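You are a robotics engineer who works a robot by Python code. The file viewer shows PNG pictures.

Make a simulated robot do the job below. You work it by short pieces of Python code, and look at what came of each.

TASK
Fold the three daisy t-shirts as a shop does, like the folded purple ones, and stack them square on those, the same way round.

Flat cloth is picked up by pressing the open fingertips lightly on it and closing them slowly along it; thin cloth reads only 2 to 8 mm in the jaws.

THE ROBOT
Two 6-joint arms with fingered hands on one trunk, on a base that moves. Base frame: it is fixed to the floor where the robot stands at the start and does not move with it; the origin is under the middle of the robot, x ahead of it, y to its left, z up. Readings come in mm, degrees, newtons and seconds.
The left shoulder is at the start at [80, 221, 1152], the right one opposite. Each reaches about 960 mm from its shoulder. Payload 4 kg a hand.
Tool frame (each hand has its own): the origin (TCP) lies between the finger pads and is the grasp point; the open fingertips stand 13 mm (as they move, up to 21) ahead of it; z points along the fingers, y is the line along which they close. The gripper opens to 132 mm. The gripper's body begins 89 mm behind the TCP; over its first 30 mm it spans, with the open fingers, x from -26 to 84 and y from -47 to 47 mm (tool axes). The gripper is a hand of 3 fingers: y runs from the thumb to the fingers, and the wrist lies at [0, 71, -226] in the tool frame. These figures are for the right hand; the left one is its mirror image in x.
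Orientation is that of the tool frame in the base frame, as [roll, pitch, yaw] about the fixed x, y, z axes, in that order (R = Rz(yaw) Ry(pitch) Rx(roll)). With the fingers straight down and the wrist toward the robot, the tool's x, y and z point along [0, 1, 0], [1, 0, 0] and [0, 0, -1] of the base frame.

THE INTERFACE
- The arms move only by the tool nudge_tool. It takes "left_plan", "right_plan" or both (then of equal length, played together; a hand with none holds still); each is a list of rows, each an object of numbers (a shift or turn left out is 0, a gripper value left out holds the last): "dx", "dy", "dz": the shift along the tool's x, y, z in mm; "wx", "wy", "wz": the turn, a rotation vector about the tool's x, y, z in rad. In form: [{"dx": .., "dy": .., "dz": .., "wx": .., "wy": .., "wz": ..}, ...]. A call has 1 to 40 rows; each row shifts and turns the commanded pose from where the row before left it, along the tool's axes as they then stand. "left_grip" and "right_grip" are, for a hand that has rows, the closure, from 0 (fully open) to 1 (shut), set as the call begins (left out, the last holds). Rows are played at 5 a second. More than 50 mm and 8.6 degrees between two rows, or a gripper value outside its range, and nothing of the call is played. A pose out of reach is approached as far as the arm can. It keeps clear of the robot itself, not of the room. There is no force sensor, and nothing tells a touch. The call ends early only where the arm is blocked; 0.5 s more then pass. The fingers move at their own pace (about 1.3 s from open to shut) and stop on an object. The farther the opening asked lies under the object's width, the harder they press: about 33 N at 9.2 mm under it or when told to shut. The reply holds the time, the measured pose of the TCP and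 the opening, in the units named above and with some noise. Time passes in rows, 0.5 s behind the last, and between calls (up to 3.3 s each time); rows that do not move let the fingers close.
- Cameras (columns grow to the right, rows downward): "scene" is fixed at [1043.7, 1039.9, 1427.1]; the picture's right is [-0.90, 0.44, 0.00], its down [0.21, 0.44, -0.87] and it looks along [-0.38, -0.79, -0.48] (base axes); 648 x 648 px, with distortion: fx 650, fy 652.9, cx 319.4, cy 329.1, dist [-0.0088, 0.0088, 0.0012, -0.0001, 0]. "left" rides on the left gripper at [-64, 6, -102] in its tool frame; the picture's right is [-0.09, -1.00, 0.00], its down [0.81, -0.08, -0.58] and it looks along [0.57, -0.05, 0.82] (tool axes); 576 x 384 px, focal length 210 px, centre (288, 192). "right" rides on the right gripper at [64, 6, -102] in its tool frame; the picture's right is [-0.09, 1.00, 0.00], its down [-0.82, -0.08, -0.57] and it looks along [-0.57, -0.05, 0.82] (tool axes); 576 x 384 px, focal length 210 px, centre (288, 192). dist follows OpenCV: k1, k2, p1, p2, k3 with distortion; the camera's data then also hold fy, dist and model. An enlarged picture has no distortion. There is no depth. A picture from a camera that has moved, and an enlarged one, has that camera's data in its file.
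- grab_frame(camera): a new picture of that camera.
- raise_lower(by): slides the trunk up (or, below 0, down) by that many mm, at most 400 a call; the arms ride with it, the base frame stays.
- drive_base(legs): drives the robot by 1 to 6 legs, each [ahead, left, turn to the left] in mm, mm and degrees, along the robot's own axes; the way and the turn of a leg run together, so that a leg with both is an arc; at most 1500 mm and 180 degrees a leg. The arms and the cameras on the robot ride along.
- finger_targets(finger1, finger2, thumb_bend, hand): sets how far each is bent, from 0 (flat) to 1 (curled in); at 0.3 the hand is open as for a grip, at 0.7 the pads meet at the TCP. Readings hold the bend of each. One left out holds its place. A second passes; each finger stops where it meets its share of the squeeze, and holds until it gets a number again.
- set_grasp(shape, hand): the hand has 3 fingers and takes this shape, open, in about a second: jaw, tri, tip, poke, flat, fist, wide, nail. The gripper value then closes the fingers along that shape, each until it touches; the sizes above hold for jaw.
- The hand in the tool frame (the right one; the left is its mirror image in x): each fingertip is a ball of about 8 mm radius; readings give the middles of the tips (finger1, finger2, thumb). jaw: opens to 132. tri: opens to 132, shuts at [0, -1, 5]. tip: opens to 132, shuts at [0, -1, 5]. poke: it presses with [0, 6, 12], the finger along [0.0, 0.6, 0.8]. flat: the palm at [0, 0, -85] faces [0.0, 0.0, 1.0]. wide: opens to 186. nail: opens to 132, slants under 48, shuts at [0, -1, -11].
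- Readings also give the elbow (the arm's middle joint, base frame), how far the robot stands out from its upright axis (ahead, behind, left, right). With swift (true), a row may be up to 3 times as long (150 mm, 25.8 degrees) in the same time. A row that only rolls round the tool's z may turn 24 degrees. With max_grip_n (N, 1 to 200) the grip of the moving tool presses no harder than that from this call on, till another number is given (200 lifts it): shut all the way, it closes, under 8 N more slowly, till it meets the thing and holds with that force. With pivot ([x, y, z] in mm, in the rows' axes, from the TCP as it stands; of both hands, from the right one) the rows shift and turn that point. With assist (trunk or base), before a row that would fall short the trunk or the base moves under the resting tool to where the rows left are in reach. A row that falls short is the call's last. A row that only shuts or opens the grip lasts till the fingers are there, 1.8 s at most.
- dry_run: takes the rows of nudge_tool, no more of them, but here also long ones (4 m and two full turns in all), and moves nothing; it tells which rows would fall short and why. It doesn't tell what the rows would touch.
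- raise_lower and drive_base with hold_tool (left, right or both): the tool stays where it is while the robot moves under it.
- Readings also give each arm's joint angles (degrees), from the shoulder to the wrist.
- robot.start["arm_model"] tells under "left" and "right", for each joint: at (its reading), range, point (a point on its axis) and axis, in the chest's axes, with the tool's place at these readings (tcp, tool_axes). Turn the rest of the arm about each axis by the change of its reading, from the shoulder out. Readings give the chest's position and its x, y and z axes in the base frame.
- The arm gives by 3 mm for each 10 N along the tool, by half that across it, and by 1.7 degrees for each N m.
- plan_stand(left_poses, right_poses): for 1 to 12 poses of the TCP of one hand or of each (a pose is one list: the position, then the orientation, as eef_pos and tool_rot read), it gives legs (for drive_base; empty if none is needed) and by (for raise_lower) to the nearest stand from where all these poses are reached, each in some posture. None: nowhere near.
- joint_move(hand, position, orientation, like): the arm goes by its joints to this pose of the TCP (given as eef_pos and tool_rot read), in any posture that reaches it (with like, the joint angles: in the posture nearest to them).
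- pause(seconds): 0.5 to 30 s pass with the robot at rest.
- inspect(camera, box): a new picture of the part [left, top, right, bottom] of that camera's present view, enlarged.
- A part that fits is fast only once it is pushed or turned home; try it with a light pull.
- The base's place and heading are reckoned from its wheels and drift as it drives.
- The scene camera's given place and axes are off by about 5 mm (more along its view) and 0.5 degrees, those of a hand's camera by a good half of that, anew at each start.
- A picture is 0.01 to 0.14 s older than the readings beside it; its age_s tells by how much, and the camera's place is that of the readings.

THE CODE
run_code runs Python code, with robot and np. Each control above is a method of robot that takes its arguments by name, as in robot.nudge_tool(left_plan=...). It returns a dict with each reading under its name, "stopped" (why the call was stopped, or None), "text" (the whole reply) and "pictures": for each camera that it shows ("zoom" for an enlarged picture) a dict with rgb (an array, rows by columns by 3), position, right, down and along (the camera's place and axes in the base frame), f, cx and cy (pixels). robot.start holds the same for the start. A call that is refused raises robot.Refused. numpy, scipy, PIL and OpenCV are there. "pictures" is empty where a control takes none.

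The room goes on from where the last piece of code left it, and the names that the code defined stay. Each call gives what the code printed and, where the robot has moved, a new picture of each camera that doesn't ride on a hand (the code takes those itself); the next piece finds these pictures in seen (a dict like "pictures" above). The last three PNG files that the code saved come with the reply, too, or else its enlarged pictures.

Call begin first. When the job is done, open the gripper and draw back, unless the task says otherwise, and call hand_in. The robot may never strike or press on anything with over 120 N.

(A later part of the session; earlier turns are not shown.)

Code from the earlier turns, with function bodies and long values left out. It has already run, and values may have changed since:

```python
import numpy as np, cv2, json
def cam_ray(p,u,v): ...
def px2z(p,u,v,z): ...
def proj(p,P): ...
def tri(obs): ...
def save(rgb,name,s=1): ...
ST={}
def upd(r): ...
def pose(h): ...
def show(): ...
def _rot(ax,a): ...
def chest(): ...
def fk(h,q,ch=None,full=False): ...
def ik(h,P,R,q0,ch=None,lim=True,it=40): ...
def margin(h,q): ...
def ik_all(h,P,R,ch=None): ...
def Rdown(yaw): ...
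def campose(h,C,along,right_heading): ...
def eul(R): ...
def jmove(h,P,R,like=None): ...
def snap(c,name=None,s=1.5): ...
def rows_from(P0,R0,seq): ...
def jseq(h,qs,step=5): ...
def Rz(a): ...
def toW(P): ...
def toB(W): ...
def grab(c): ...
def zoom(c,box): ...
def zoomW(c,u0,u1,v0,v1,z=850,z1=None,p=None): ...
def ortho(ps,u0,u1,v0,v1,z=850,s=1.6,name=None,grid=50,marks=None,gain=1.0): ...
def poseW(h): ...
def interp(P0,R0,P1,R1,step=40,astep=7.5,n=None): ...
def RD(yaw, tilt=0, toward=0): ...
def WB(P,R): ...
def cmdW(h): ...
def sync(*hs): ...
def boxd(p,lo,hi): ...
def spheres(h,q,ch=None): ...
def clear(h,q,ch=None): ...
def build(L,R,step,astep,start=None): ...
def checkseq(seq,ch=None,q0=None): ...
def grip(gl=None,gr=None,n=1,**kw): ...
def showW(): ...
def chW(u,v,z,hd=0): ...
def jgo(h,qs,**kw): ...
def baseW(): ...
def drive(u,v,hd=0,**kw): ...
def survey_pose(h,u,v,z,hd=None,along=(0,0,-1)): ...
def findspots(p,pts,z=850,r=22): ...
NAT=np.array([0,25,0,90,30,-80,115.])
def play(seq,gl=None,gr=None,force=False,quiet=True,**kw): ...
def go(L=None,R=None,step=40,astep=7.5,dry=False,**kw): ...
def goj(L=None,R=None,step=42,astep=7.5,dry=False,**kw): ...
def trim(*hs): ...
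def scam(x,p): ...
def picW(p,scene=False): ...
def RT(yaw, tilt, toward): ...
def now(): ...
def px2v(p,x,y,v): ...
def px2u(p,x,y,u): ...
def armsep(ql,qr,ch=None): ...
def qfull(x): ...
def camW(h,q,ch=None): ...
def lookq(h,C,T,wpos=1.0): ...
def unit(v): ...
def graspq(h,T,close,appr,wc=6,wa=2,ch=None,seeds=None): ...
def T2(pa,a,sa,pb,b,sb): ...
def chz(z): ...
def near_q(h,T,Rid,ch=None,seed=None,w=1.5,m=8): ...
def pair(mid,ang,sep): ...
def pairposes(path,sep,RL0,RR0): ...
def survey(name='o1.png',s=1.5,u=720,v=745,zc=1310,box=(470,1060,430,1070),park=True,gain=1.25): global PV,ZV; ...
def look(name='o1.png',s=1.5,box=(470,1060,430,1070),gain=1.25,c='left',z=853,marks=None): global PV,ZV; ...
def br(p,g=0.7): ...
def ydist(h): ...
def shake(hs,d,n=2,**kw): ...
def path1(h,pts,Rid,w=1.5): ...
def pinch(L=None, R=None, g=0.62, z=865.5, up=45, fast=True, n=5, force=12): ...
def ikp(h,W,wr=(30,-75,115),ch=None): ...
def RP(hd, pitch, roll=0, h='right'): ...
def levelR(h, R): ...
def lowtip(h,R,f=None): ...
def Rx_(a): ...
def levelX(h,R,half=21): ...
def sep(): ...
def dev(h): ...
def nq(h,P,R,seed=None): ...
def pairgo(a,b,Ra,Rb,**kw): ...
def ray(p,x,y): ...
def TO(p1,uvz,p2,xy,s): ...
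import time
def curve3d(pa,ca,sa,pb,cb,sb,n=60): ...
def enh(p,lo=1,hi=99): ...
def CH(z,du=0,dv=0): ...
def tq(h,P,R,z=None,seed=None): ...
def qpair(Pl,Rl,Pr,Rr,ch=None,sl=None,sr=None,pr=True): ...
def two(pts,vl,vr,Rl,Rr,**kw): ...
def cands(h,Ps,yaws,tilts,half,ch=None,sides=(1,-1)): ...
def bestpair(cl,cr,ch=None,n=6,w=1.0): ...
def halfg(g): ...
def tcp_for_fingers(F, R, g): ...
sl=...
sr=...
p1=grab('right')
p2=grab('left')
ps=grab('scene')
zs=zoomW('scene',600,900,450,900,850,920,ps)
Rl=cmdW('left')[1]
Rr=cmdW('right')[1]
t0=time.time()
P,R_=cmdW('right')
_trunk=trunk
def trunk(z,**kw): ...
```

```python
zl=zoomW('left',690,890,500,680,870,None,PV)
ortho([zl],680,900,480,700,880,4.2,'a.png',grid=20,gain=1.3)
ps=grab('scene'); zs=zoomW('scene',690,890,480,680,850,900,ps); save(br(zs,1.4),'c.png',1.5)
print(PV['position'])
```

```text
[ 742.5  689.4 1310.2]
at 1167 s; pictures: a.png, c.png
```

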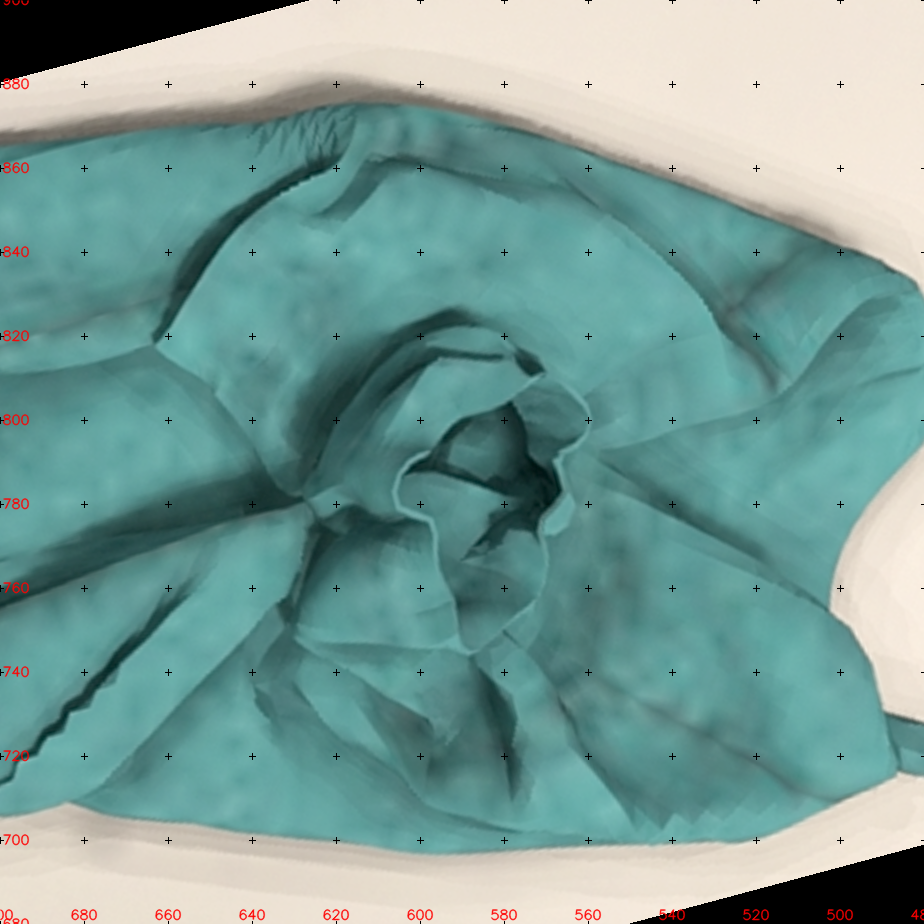

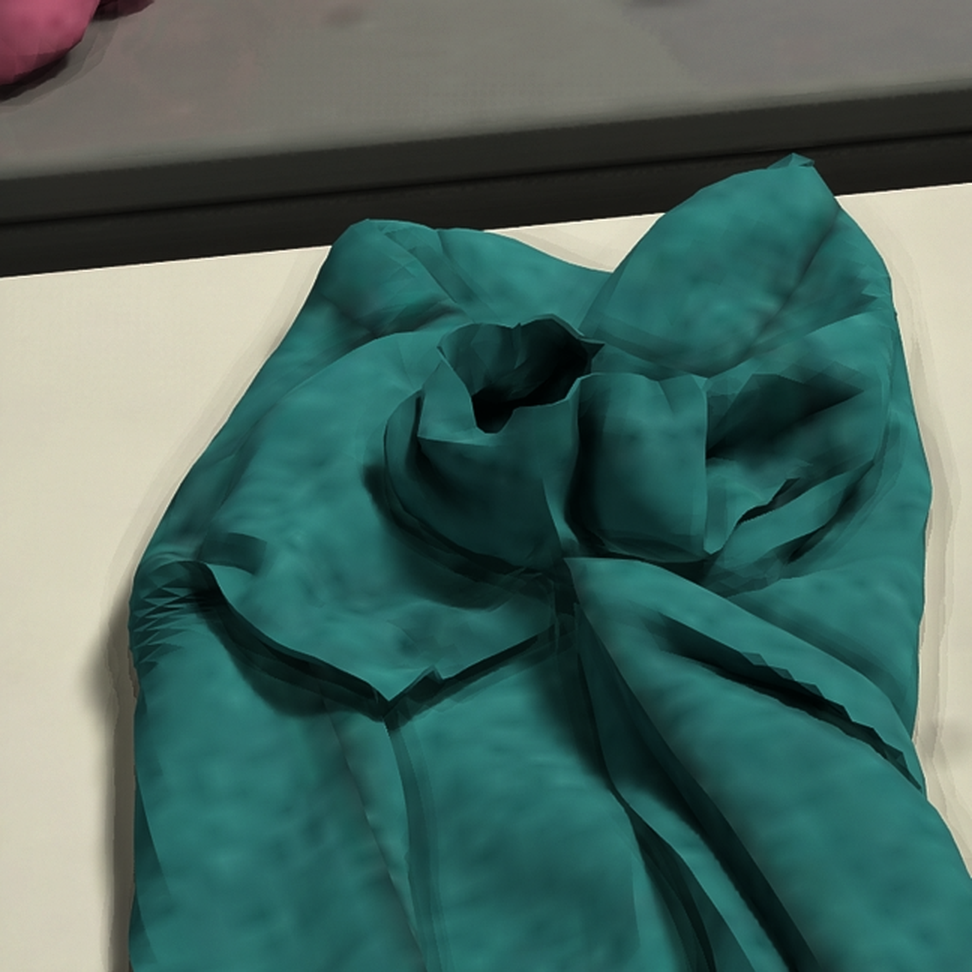

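```python
def TO2(pa,uv,z,pb,b,sb):
    x,y=proj(pa,[uv[0],uv[1],z])[0];P,e=tri([(pa,x,y),(pb,b[0]/sb,b[1]/sb)]);print(np.round(P),e);return P
C1=TO2(zl,(745,588),880,zs,(706,378),1.5)
C2=TO2(zl,(785,605),880,zs,(490,432),1.5)
C3=TO2(zl,(800,560),880,zs,(440,345),1.5)
C4=TO2(zl,(781,628),880,zs,(567,557),1.5)
C5=TO2(zl,(819,663),880,zs,(388,700),1.5)
C6=TO2(zl,(721,473),880,zs,(795,155),1.5)
C7=TO2(zl,(748,629),880,zs,(712,552),1.5)
```

```text
[744. 592. 898.] [1.3, 1.3]
[787. 609. 902.] [4.3, 4.3]
[801. 564. 895.] [3.5, 3.5]
[779. 628. 879.] [2.4, 2.4]
[818. 663. 873.] [2.4, 2.4]
[719. 472. 878.] [1.9, 1.9]
[746. 628. 876.] [2.1, 2.1]
at 1167 s; pictures: none, as the robot has not moved
```

```python
t0=time.time()
R0=RD(-105,10,-15)
goj(R=([748,586,950],R0),gr=0.7,step=48,astep=8.3)
go(R=[([749,586,891],R0)],step=25)
grip(gr=1.0,n=6,max_grip_n=12)
print(ydist('right'))
sr=path1('right',[[762,580,908],[795,578,910],[825,588,898],[840,594,887]],[RD(-100,8,-10),RD(-85,0,5),RD(-70,-4,20),RD(-62,-6,28)])
go(R=sr,step=18,astep=7)
print(dev('right'),ydist('right'))
p1=grab('right'); save(br(p1,1.3),'a.png',1.3)
look('o1.png',2,(600,960,420,940))
print(time.time()-t0)
```

```text
[12.8 15.1]
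[ 1.9  1.8 -0.3] [5.8 7.1]
95.47457242012024
at 1178 s; pictures: scene, a.png, o1.png
```

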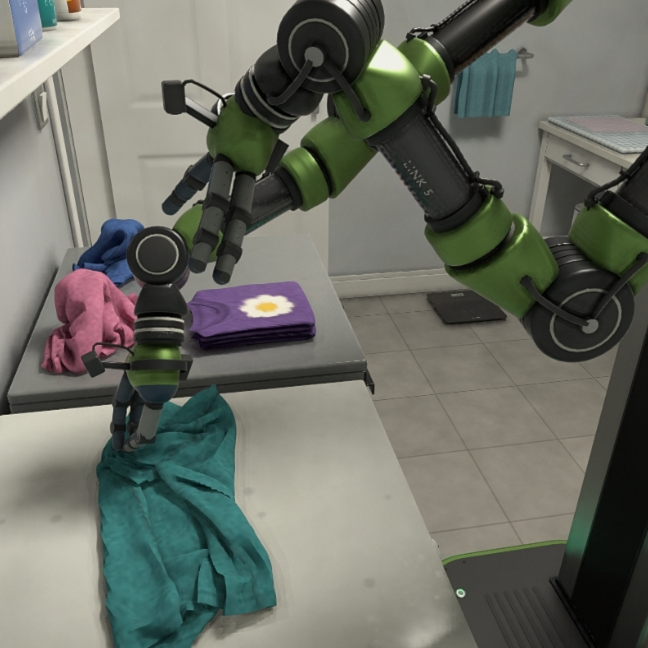

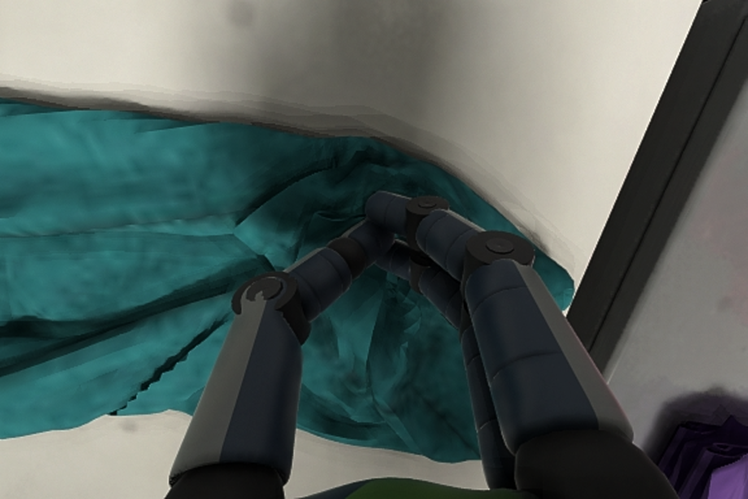

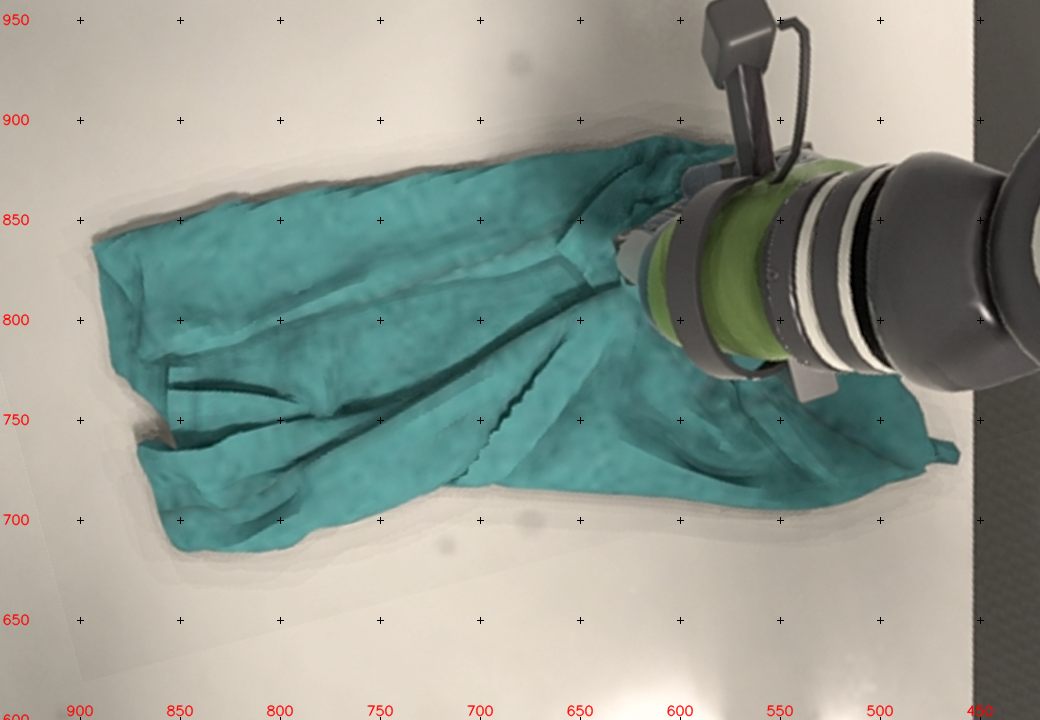

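```python
t0=time.time()
sr=path1('right',[[820,605,886],[798,618,884]],[RD(-62,-3,28),RD(-62,0,28)])
go(R=sr,step=15,astep=7)
print(dev('right'),ydist('right'))
Rr=cmdW('right')[1]
grip(gr=0.72,n=3)
go(R=[([795,615,930],Rr)],step=25)
goj(R=([680,430,1030],RD(-70,25,20)),step=48,astep=8.3)
look('o1.png',2,(600,960,420,940))
ps=grab('scene'); zs=zoomW('scene',660,900,450,900,850,900,ps); save(br(zs,1.4),'c.png',1.5)
print(time.time()-t0)
```

```text
[3.7 1.5 0.1] [5.8 7.1]
72.00084185600281
at 1184 s; pictures: scene, o1.png, c.png
```

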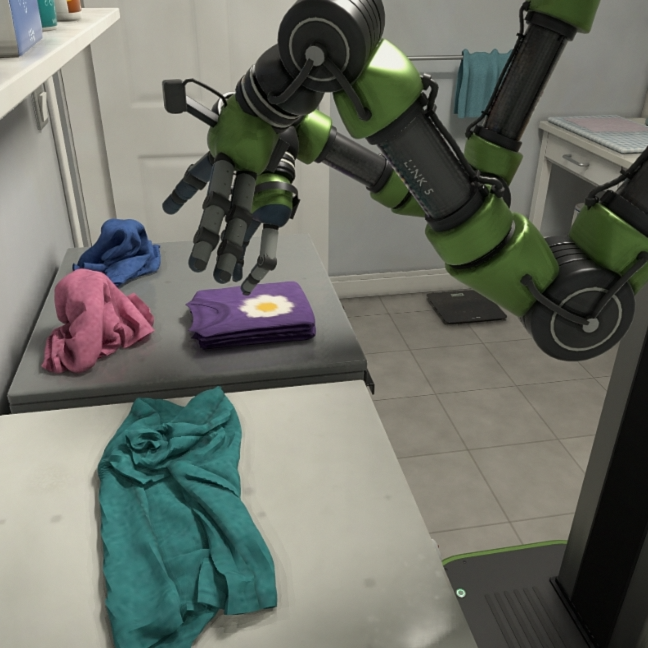

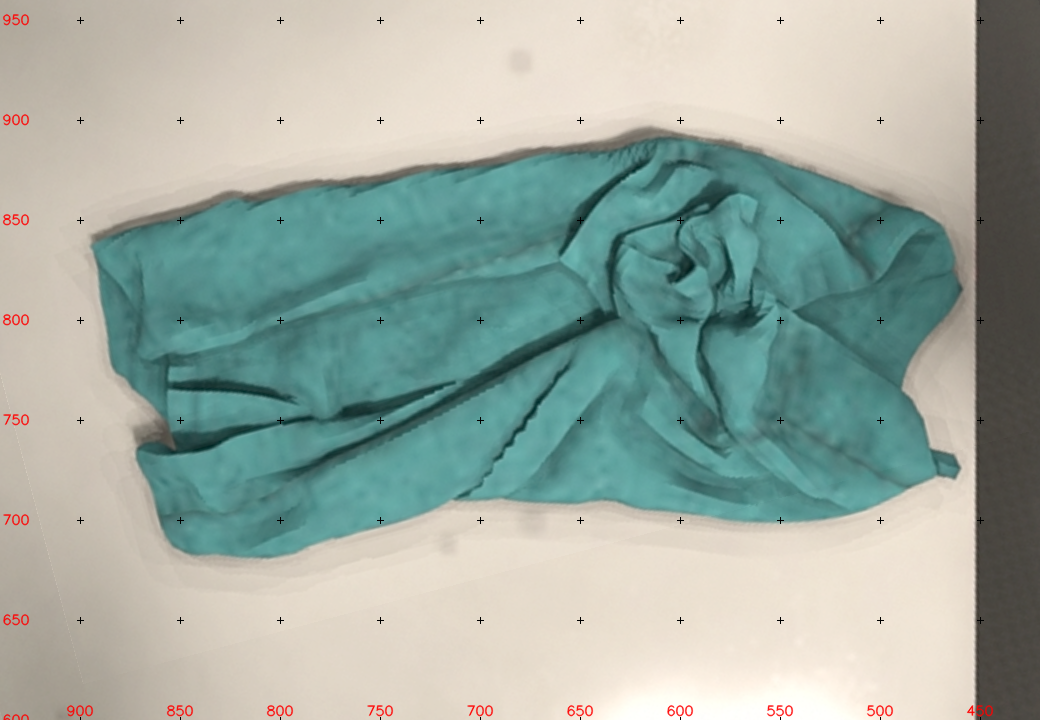

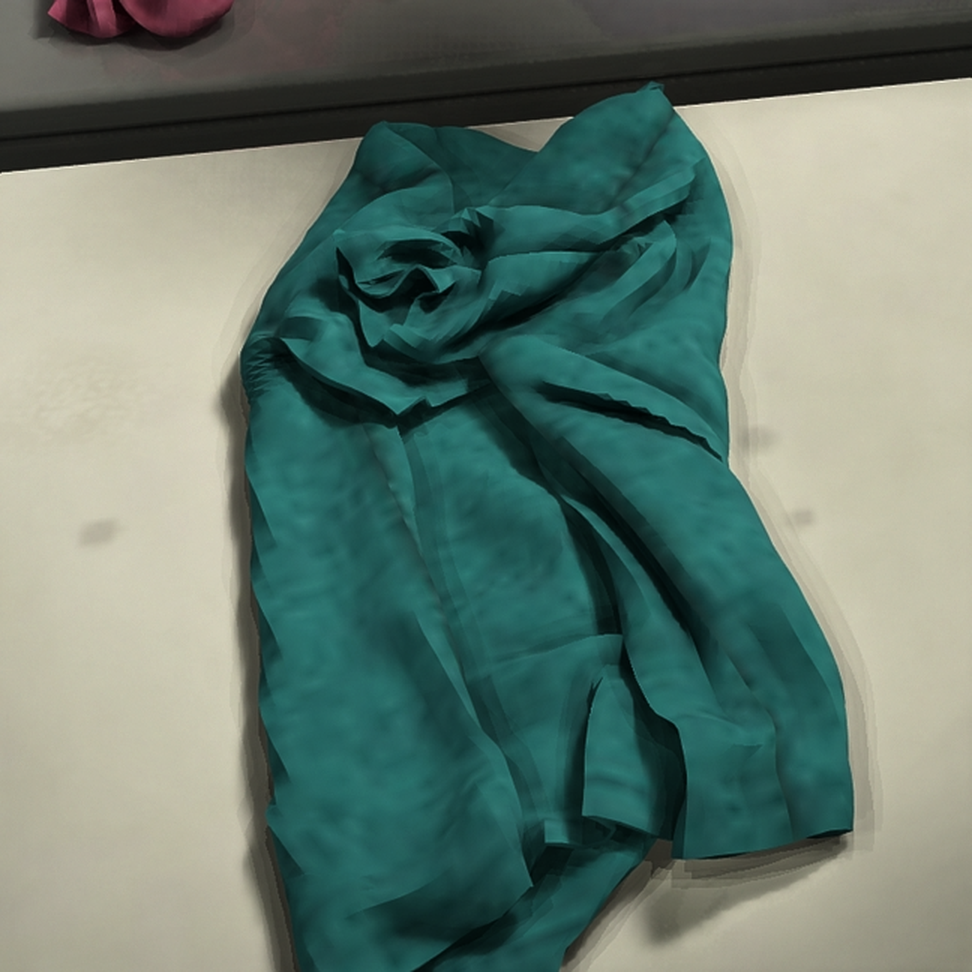

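```python
t0=time.time()
upd(robot.set_grasp(shape='jaw',hand='left'))
Rl=RD(168,0,0);Rr=RD(-162,0,0)
ql,qr,A,B=qpair([845,852,865],Rl,[847,497,865],Rr,CH(1390),NAT,NAT)
print(np.round(A[:,2],2),np.round(B[:,2],2))
ql,qr,A,B=qpair([760,852,1000],RD(160,10,0),[760,497,1000],RD(-150,10,0),None,NAT,NAT)
```

```text
L [  9.  38.  54.  17. -55. 153.] 0 1 (50, 'fing/tops') R [-12.  41.  49.  12. -50. 164.] 0 6 (49, 'fing/tops') 
[ 0. -0. -1.] [-0.  0. -1.]
L [ 12.  18.  94.  24. -68. 146.] 0 0 (137, 'wrist/shelf') R [-14.  20.  92.  10. -64. 162.] 0 1 (132, 'wrist/shelf') (240, 'hand/hand')
at 1185 s; pictures: scene
```

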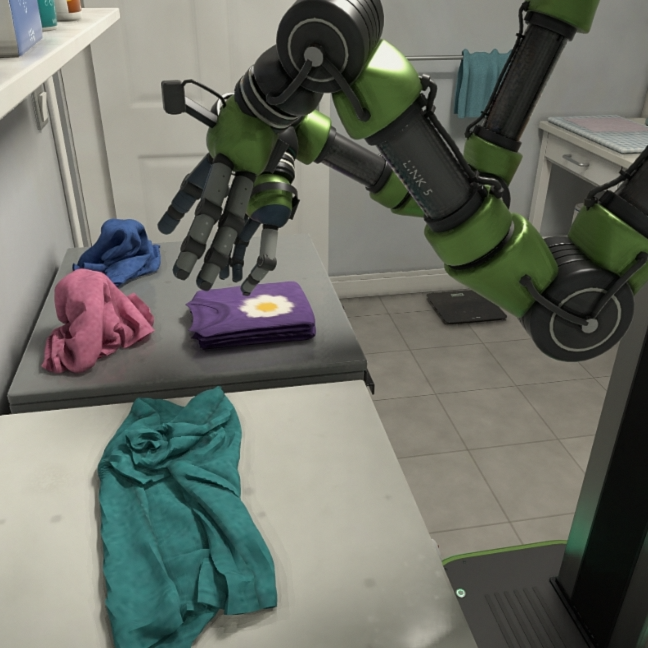

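```python
t0=time.time()
trunk(1410)
Rl=RD(168);Rr=RD(-155)
pinch(L=(845,852,Rl,865.0),R=(847,499,Rr,865.0),g=0.7,up=55,n=7,force=18)
p1=grab('right'); save(br(p1,1.3),'a.png',1.3)
p2=grab('left'); save(br(p2,1.3),'b.png',1.3)
print(time.time()-t0)
```

```text
left [846.  851.  865.7] [ 4.8 10.3] 0.2
right [848.1 500.2 866. ] [13.5 15.2] 0.0
56.77948999404907
at 1194 s; pictures: scene, a.png, b.png
```

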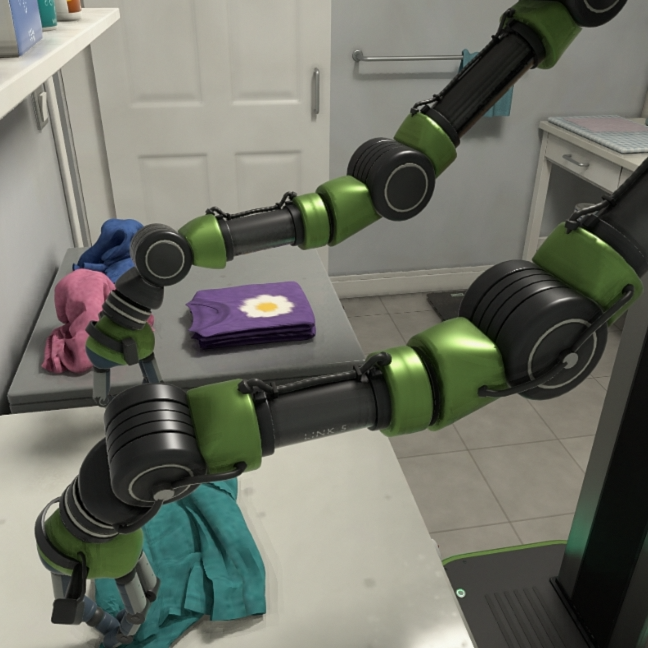

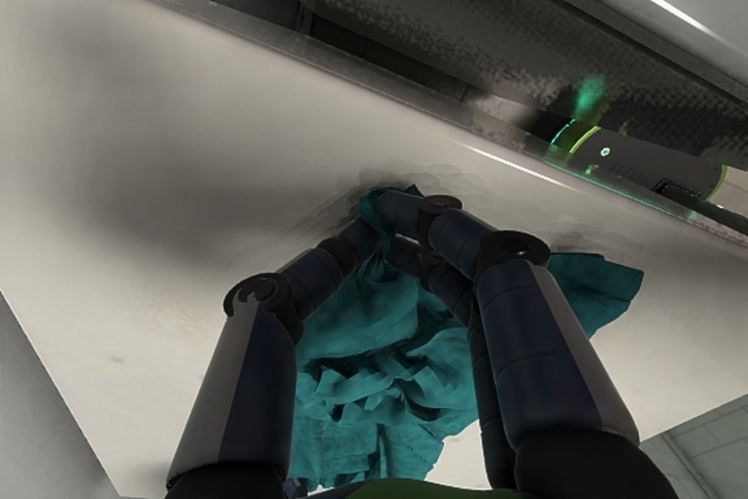

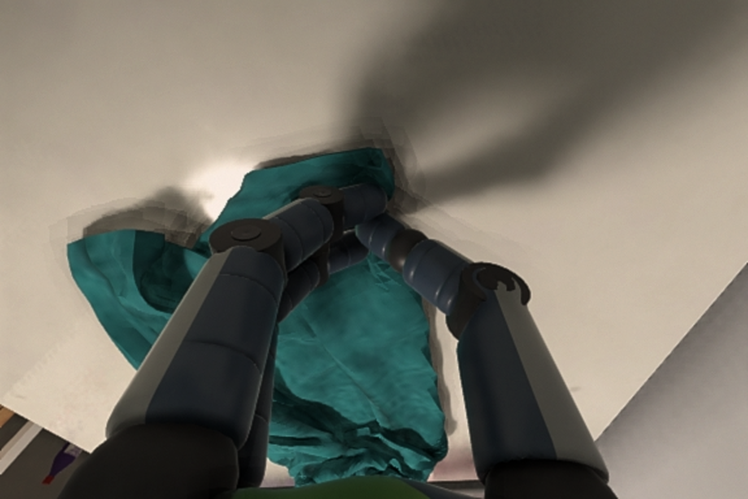

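```python
t0=time.time()
go(L=[([845,852,890],Rl),([838,852,890],Rl),([838,852,890],Rl)],gl=0.74,step=14)
p2=grab('left'); ortho([p2],780,900,800,920,858,5,'a.png',grid=20,gain=1.3)
go(L=[([838,852,865.5],Rl)],step=14)
grip(gl=1.0,n=6,max_grip_n=18)
print(ydist('left'),dev('left'))
p2=grab('left'); save(br(p2,1.3),'b.png',1.3)
print(time.time()-t0)
```

```text
[13.1 17.8] [ 1.  -1.7  0.8]
47.8811571598053
at 1199 s; pictures: scene, a.png, b.png
```

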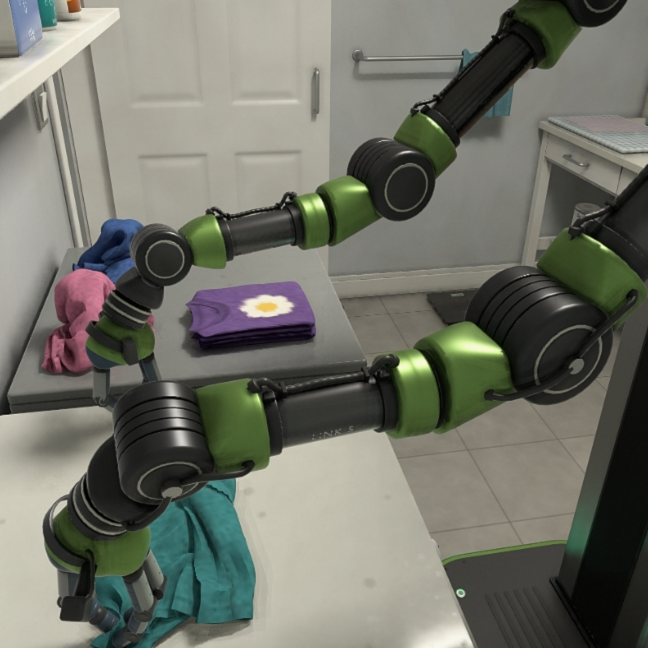

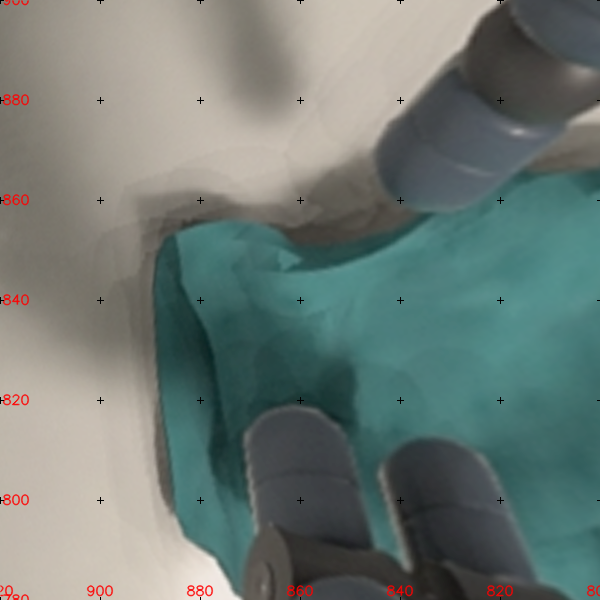

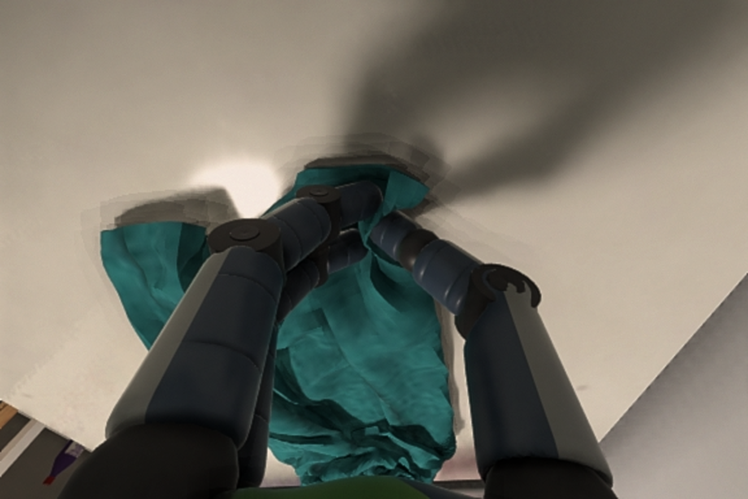

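```python
t0=time.time()
pts=[(820,915),(775,995),(730,1080)]
sl=path1('left',[[u-6,856,z] for u,z in pts],RD(168,5,0));sr=path1('right',[[u,496,z] for u,z in pts],RD(-158,5,20))
go(L=sl,R=sr,step=40)
print(dev('left'),dev('right'))
drive(-10,557)
trunk(1550)
print(dev('left'),dev('right'),ydist('left'),ydist('right'));showW()
p1=grab('right'); save(br(p1,1.3),'a.png',1.3)
p2=grab('left'); save(br(p2,1.3),'b.png',1.3)
ps=grab('scene'); zs=zoomW('scene',520,720,450,900,860,1260,ps); save(br(zs,1.4),'c.png',1.5)
print(time.time()-t0)
```

```text
[ 0.1  0.7 -1.1] [ 1.1  2.9 -1.2]
base [ -9.7 559.7   0.2]
[0. 0. 0.] [0. 0. 0.] [ 9. 13.] [13.5 14.4]
left [ 611.9  854.7 1217.5] cmd [ 611.9  854.7 1217.5] yaw 167 z [   9.   -1. -100.] gap 0.0 q [ 12.  25. 110.  17. -92. 162.]
right [ 620.6  495.1 1217.1] cmd [ 620.6  495.1 1217.1] yaw -147 z [ 13.  -1. -99.] gap 0.0 q [-15.  26. 107.   9. -87. 164.]
t 1206.3 base [ -9.8 559.8] 0.2 chest z 1550.4
69.41135835647583
at 1207 s; pictures: scene, a.png, b.png, c.png
```

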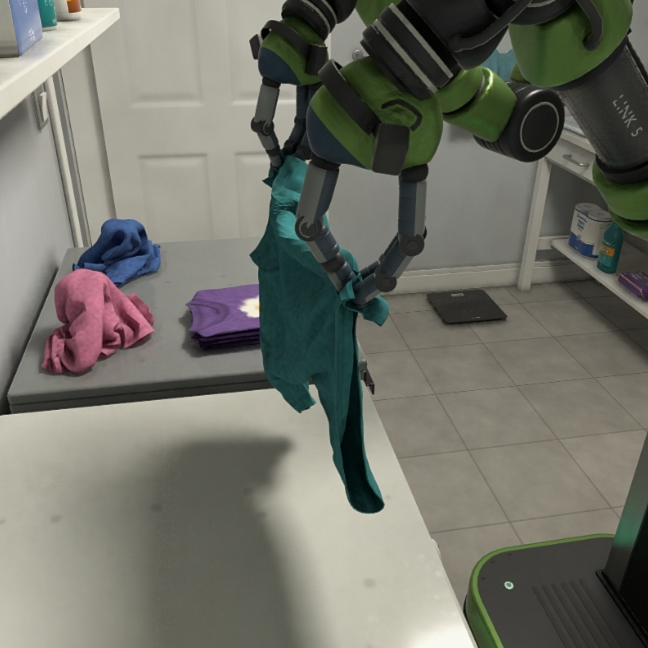

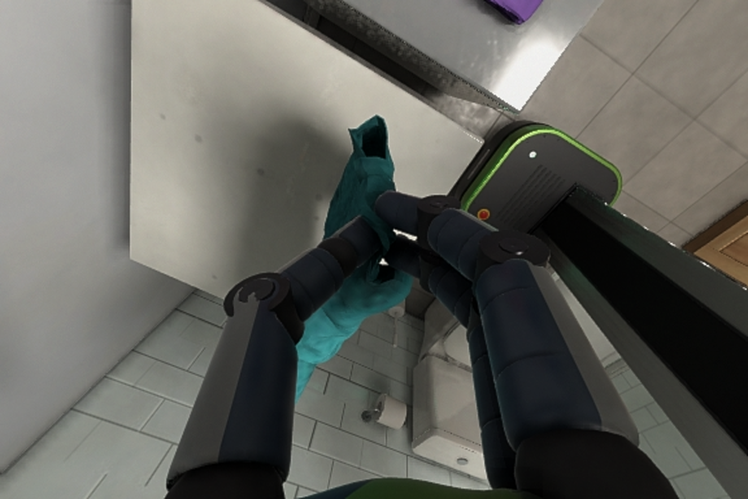

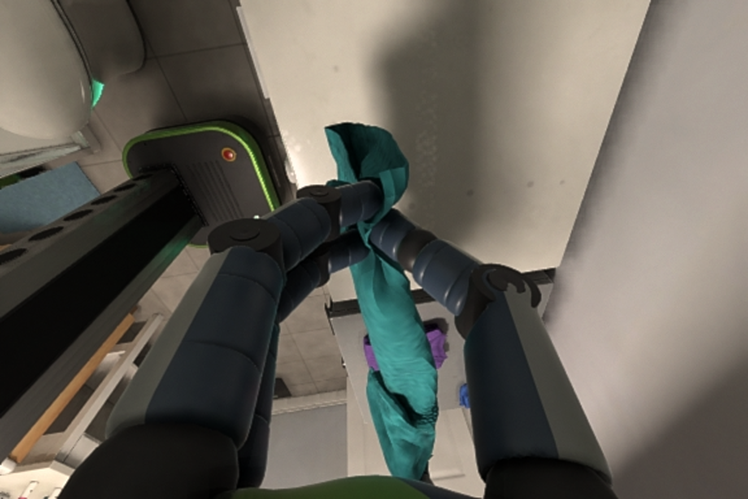

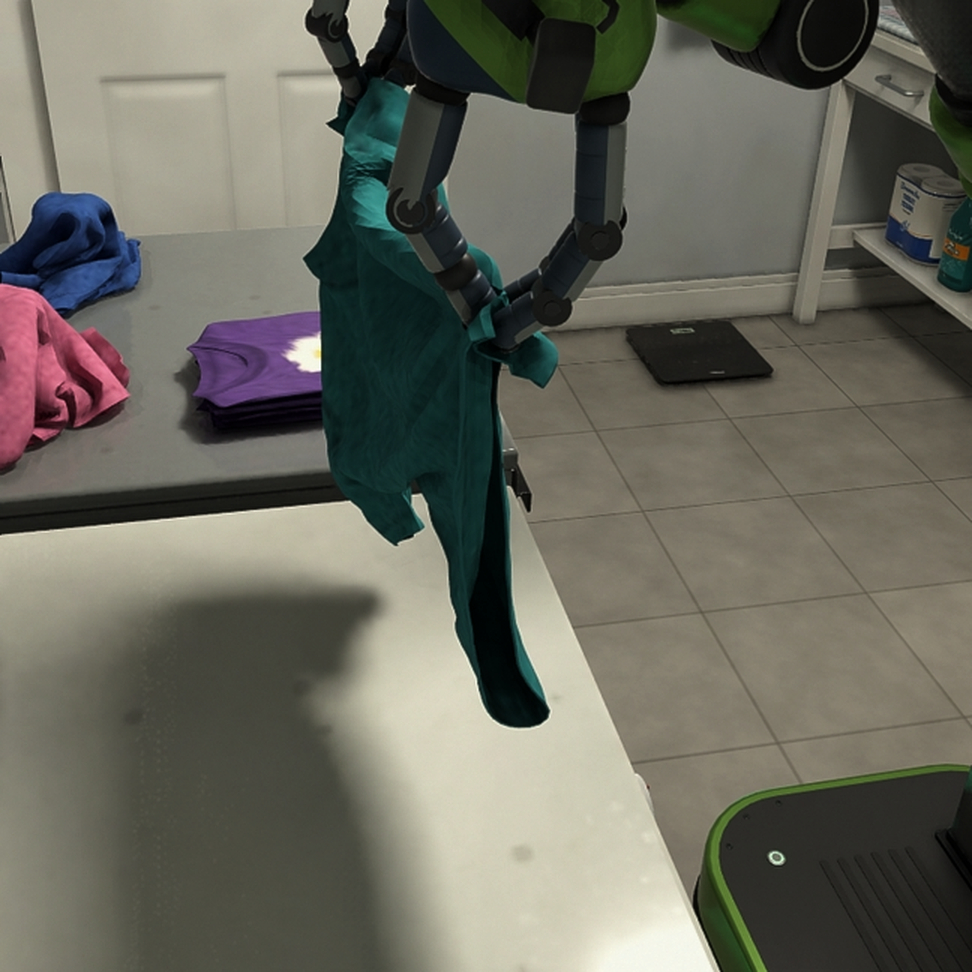

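```python
t0=time.time()
def two(pts,vl,vr,Rl,Rr,dul=0,**kw):
    sl=path1('left',[[u+dul,vl,z] for u,z in pts],Rl);sr=path1('right',[[u,vr,z] for u,z in pts],Rr)
    return go(L=sl,R=sr,**kw)
two([(540,1210),(480,1185),(480,1155),(530,1120),(590,1065),(650,1025),(710,1018),(765,1018)],858,495,RD(170,8,0),RD(-160,10,15),dul=-4,step=32)
print(dev('left'),dev('right'),ydist('left'),ydist('right'))
p1=grab('right'); save(br(p1,1.3),'a.png',1.3)
p2=grab('left'); save(br(p2,1.3),'b.png',1.3)
ps=grab('scene'); zs=zoomW('scene',520,820,450,900,850,1030,ps); save(br(zs,1.4),'c.png',1.5)
print(time.time()-t0)
```

```text
[2.6 0.1 1. ] [-1.5  2.7  1.5] [ 9. 13.] [13.5 14.4]
53.11945462226868
at 1213 s; pictures: scene, a.png, b.png, c.png
```

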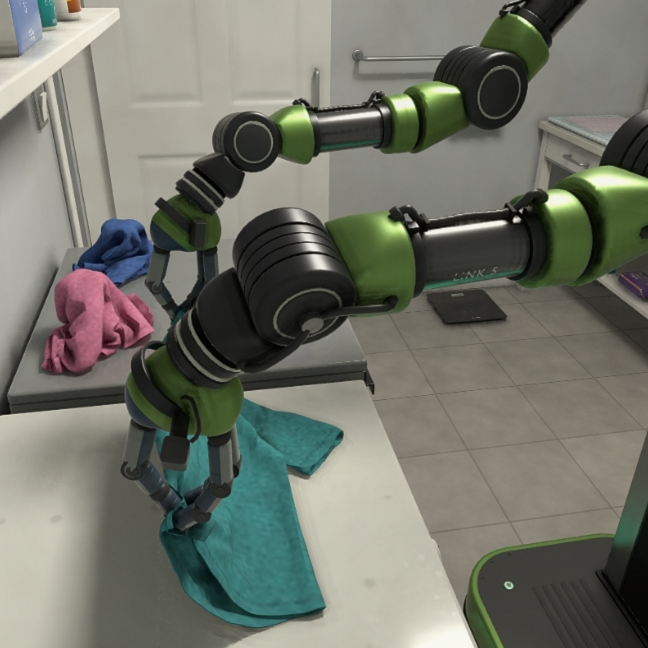

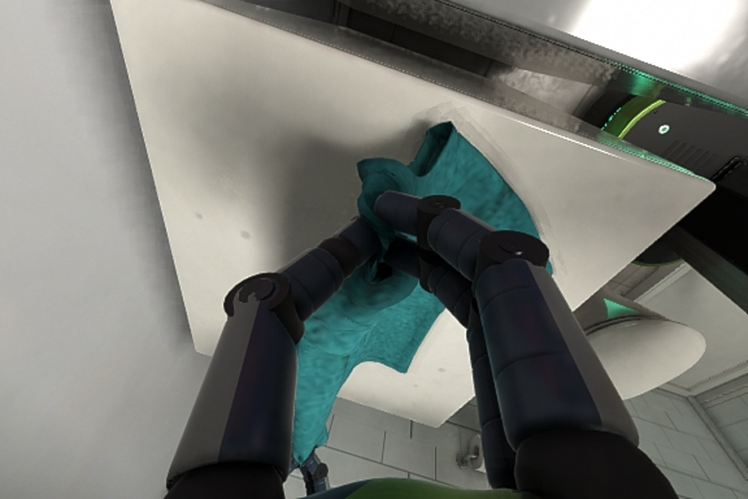

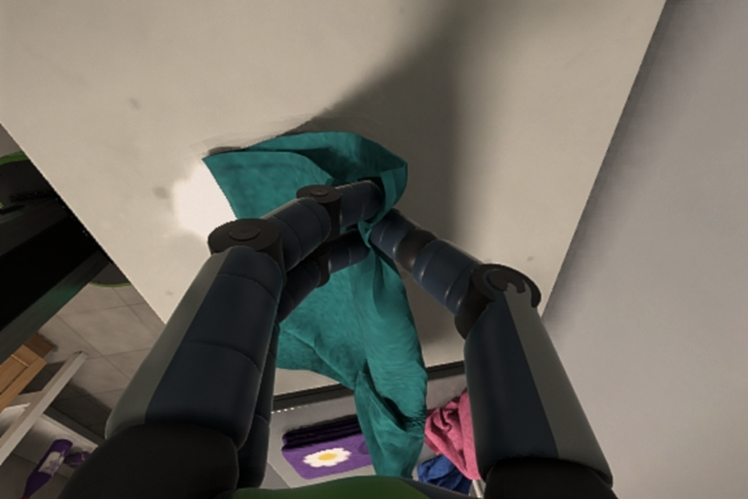

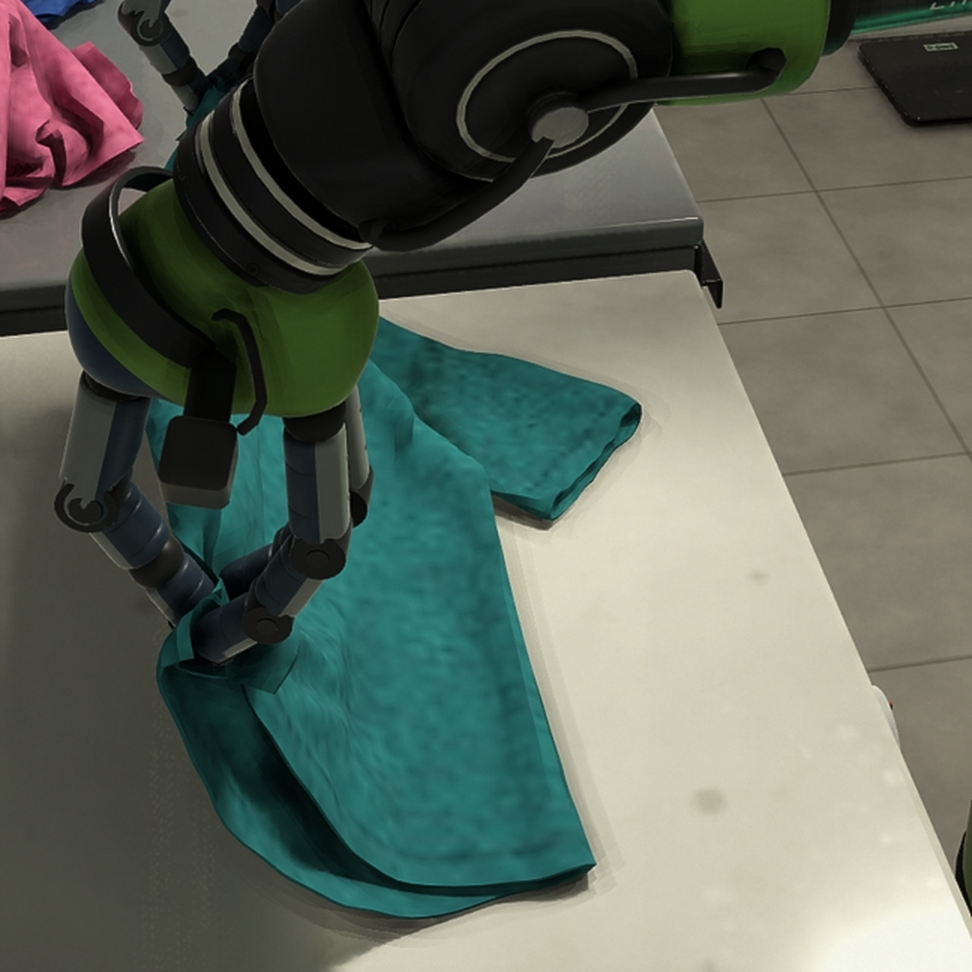

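```python
for n,xy in(('hem2',(595,868)),('armpit',(493,497)),('cuffbot',(550,520)),('cufftop',(641,410)),('shoulder',(470,350))): print(n,px2z(zs,xy[0]/1.5,xy[1]/1.5,855))
print('tip2',px2z(p1,450/1.3,122/1.3,860),px2z(p1,450/1.3,122/1.3,875),'hem2 L',px2z(p2,203/1.3,159/1.3,855))
curve3d(p2,[(203,159),(240,152),(280,150),(305,160),(320,180)],1.3,zs,[(595,868),(520,884),(440,888),(380,873),(330,830),(285,765),(245,700)],1.5)
showW()
```

```text
hem2 [632.9 860.5 855. ]
armpit [642.8 641.1 855. ]
cuffbot [617.7 662.6 855. ]
cufftop [555.9 586.5 855. ]
shoulder [638.9 517.4 855. ]
tip2 [734.5 472.1 860. ] [736.4 469.6 875. ] hem2 L [632.  862.9 855. ]
(203, 159) [(array([595., 868.]), array([634., 864., 859.]), np.float64(0.3))]
(240, 152) [(array([507., 885.]), array([668., 866., 861.]), np.float64(0.6))]
(280, 150) [(array([411., 881.]), array([704., 866., 871.]), np.float64(0.4))]
(305, 160) [(array([359., 855.]), array([723., 856., 877.]), np.float64(0.4)), (array([354., 850.]), array([724., 858., 882.]), np.float64(0.4))]
(320, 180) [(array([342., 841.]), array([729., 827., 851.]), np.float64(0.4)), (array([337., 836.]), array([730., 830., 857.]), np.float64(0.4))]
left [ 763.6  858.1 1019. ] cmd [ 761.  858. 1018.] yaw 169 z [ 14.  -1. -99.] gap 0.0 q [  9.  37.  53.  20. -45. 151.]
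right [ 763.5  497.7 1019.5] cmd [ 765.  495. 1018.] yaw -159 z [ 16.   7. -98.] gap 0.0 q [-12.  38.  51.  12. -40. 165.]
t 1211.8 base [ -9.8 559.7] 0.2 chest z 1548.7
at 1213 s; pictures: none, as the robot has not moved
```

```python
t0=time.time()
pts=[(705,1026),(645,1010),(595,970),(560,920),(545,884)]
tl=[12,20,28,35,38]
RLs=[RD(172,t,-8) for t in tl];RRs=[RD(-162,t,18) for t in tl]
for z in(1548,1450): print(z,tq('left',[545,858,884],RLs[-1],z),tq('right',[545,495,884],RRs[-1],z))
trunk(1470,hold_tool='both')
two(pts,858,495,RLs,RRs,dul=0,step=28)
print(dev('left'),dev('right'),ydist('left'),ydist('right'));showW()
ps=grab('scene'); zs=zoomW('scene',500,780,450,900,850,900,ps); save(br(zs,1.4),'c.png',1.5)
ortho([zs],480,780,420,920,865,2,'a.png',gain=1.3)
print(time.time()-t0)
```

```text
1548 [ 21  -6  78  94 -29  78] e0 a3 (32, 'fing/tops') [-12  -5  77  98 -15  82] e0 a10 (33, 'fing/tops')
1450 [ 20 -11  99  68 -30 108] e0 a1 (30, 'fing/tops') [-15 -10  99  28 -15 152] e0 a5 (32, 'fing/tops')
[-1.4 -0.4 -1.9] [-0.6 -0.4 -2.3] [ 9.  11.9] [13.5 14.4]
left [543.6 857.6 882.1] cmd [545. 858. 884.] yaw 172 z [ 59.  -9. -80.] gap 0.0 q [ 21. -10.  94.  75. -30. 100.]
right [544.4 494.6 881.7] cmd [545. 495. 884.] yaw -158 z [ 50.  24. -83.] gap 0.0 q [-15.  -9.  94.  36. -14. 144.]
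t 1218.1 base [ -9.8 559.7] 0.2 chest z 1473.6
63.71340894699097
at 1218 s; pictures: scene, c.png, a.png
```

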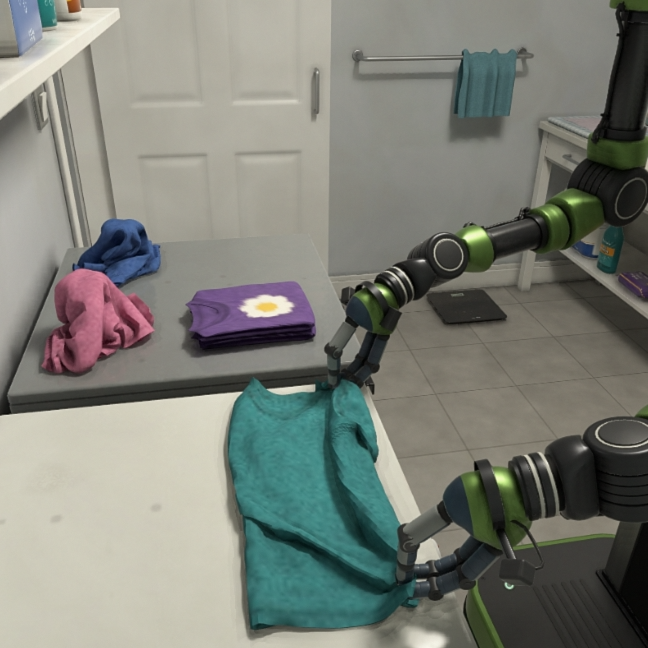

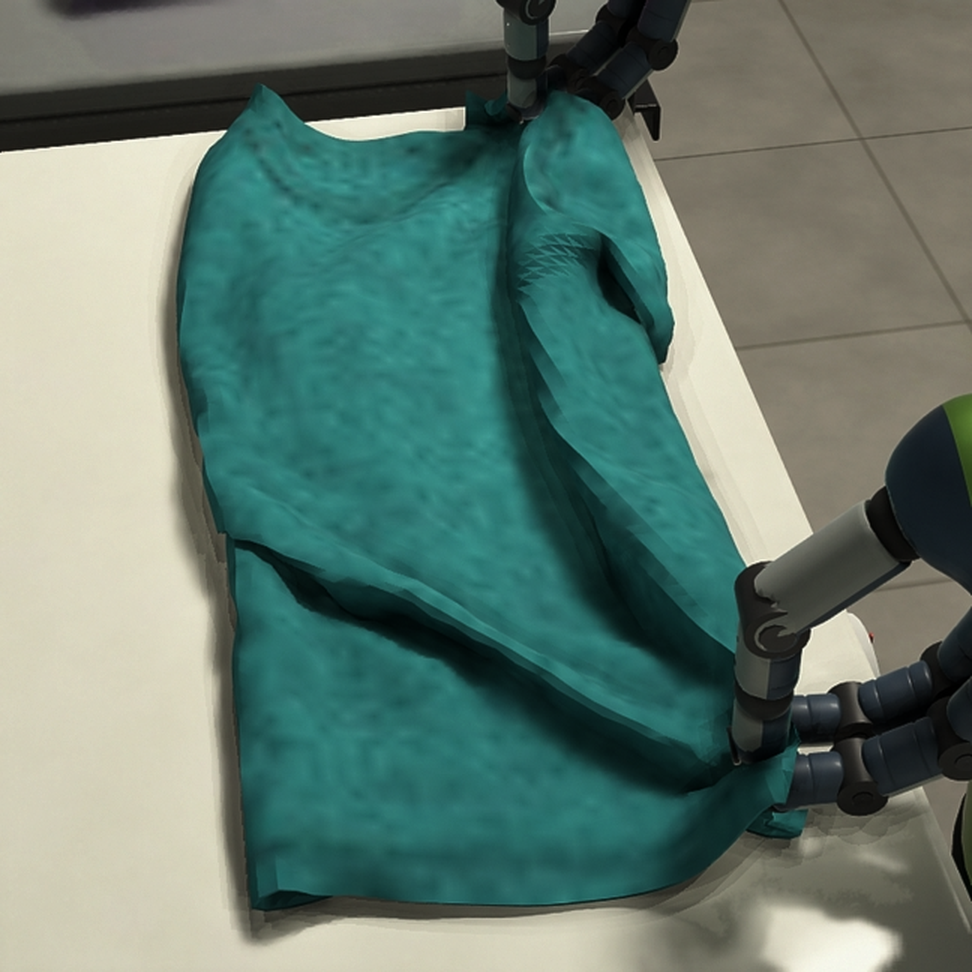

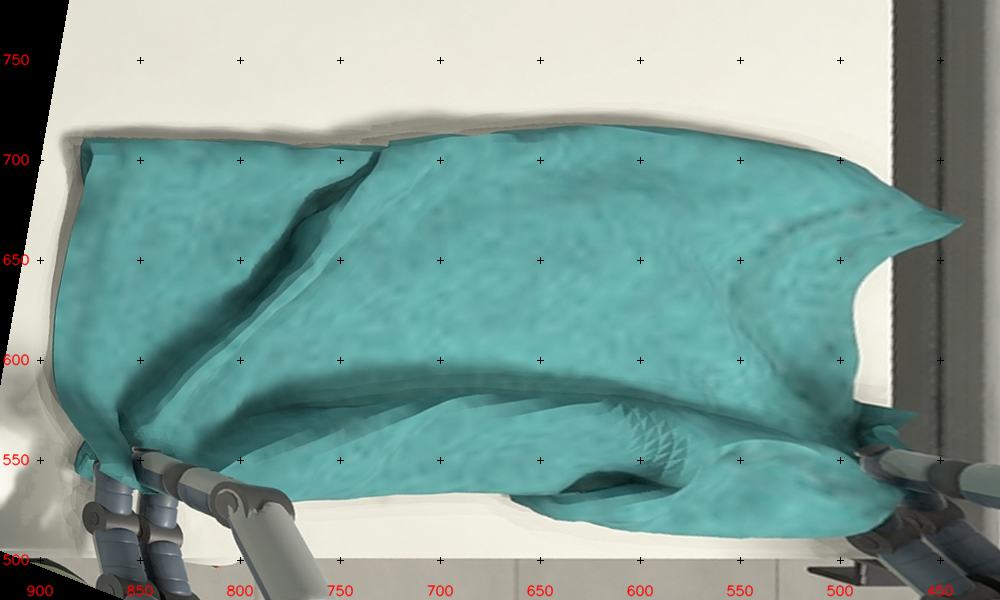

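```python
t0=time.time()
Rl=cmdW('left')[1];Rr=cmdW('right')[1]
go(L=[([540,858,884],Rl),([532,858,885],Rl),([524,858,886],Rl),([500,858,892],Rl)],R=[([540,495,884],Rr),([532,495,885],Rr),([524,495,886],Rr),([500,492,892],Rr)],gl=0.72,gr=0.72,step=30)
go(L=[([490,865,960],Rl)],R=[([490,480,960],Rr)],step=45)
ps=grab('scene'); zs=zoomW('scene',480,780,450,900,850,900,ps); save(br(zs,1.4),'c.png',1.5)
goj(L=near_q('left',[600,740,1150],RD(110,35,0),None,NAT)[0],R=near_q('right',[600,400,1000],RD(-130,15,20),None,NAT)[0],gl=0.0,step=48,astep=8.3)
look('o1.png',2,(470,780,420,940),z=862)
print(time.time()-t0)
```

```text
28.420795679092407
at 1224 s; pictures: scene, c.png, o1.png
```

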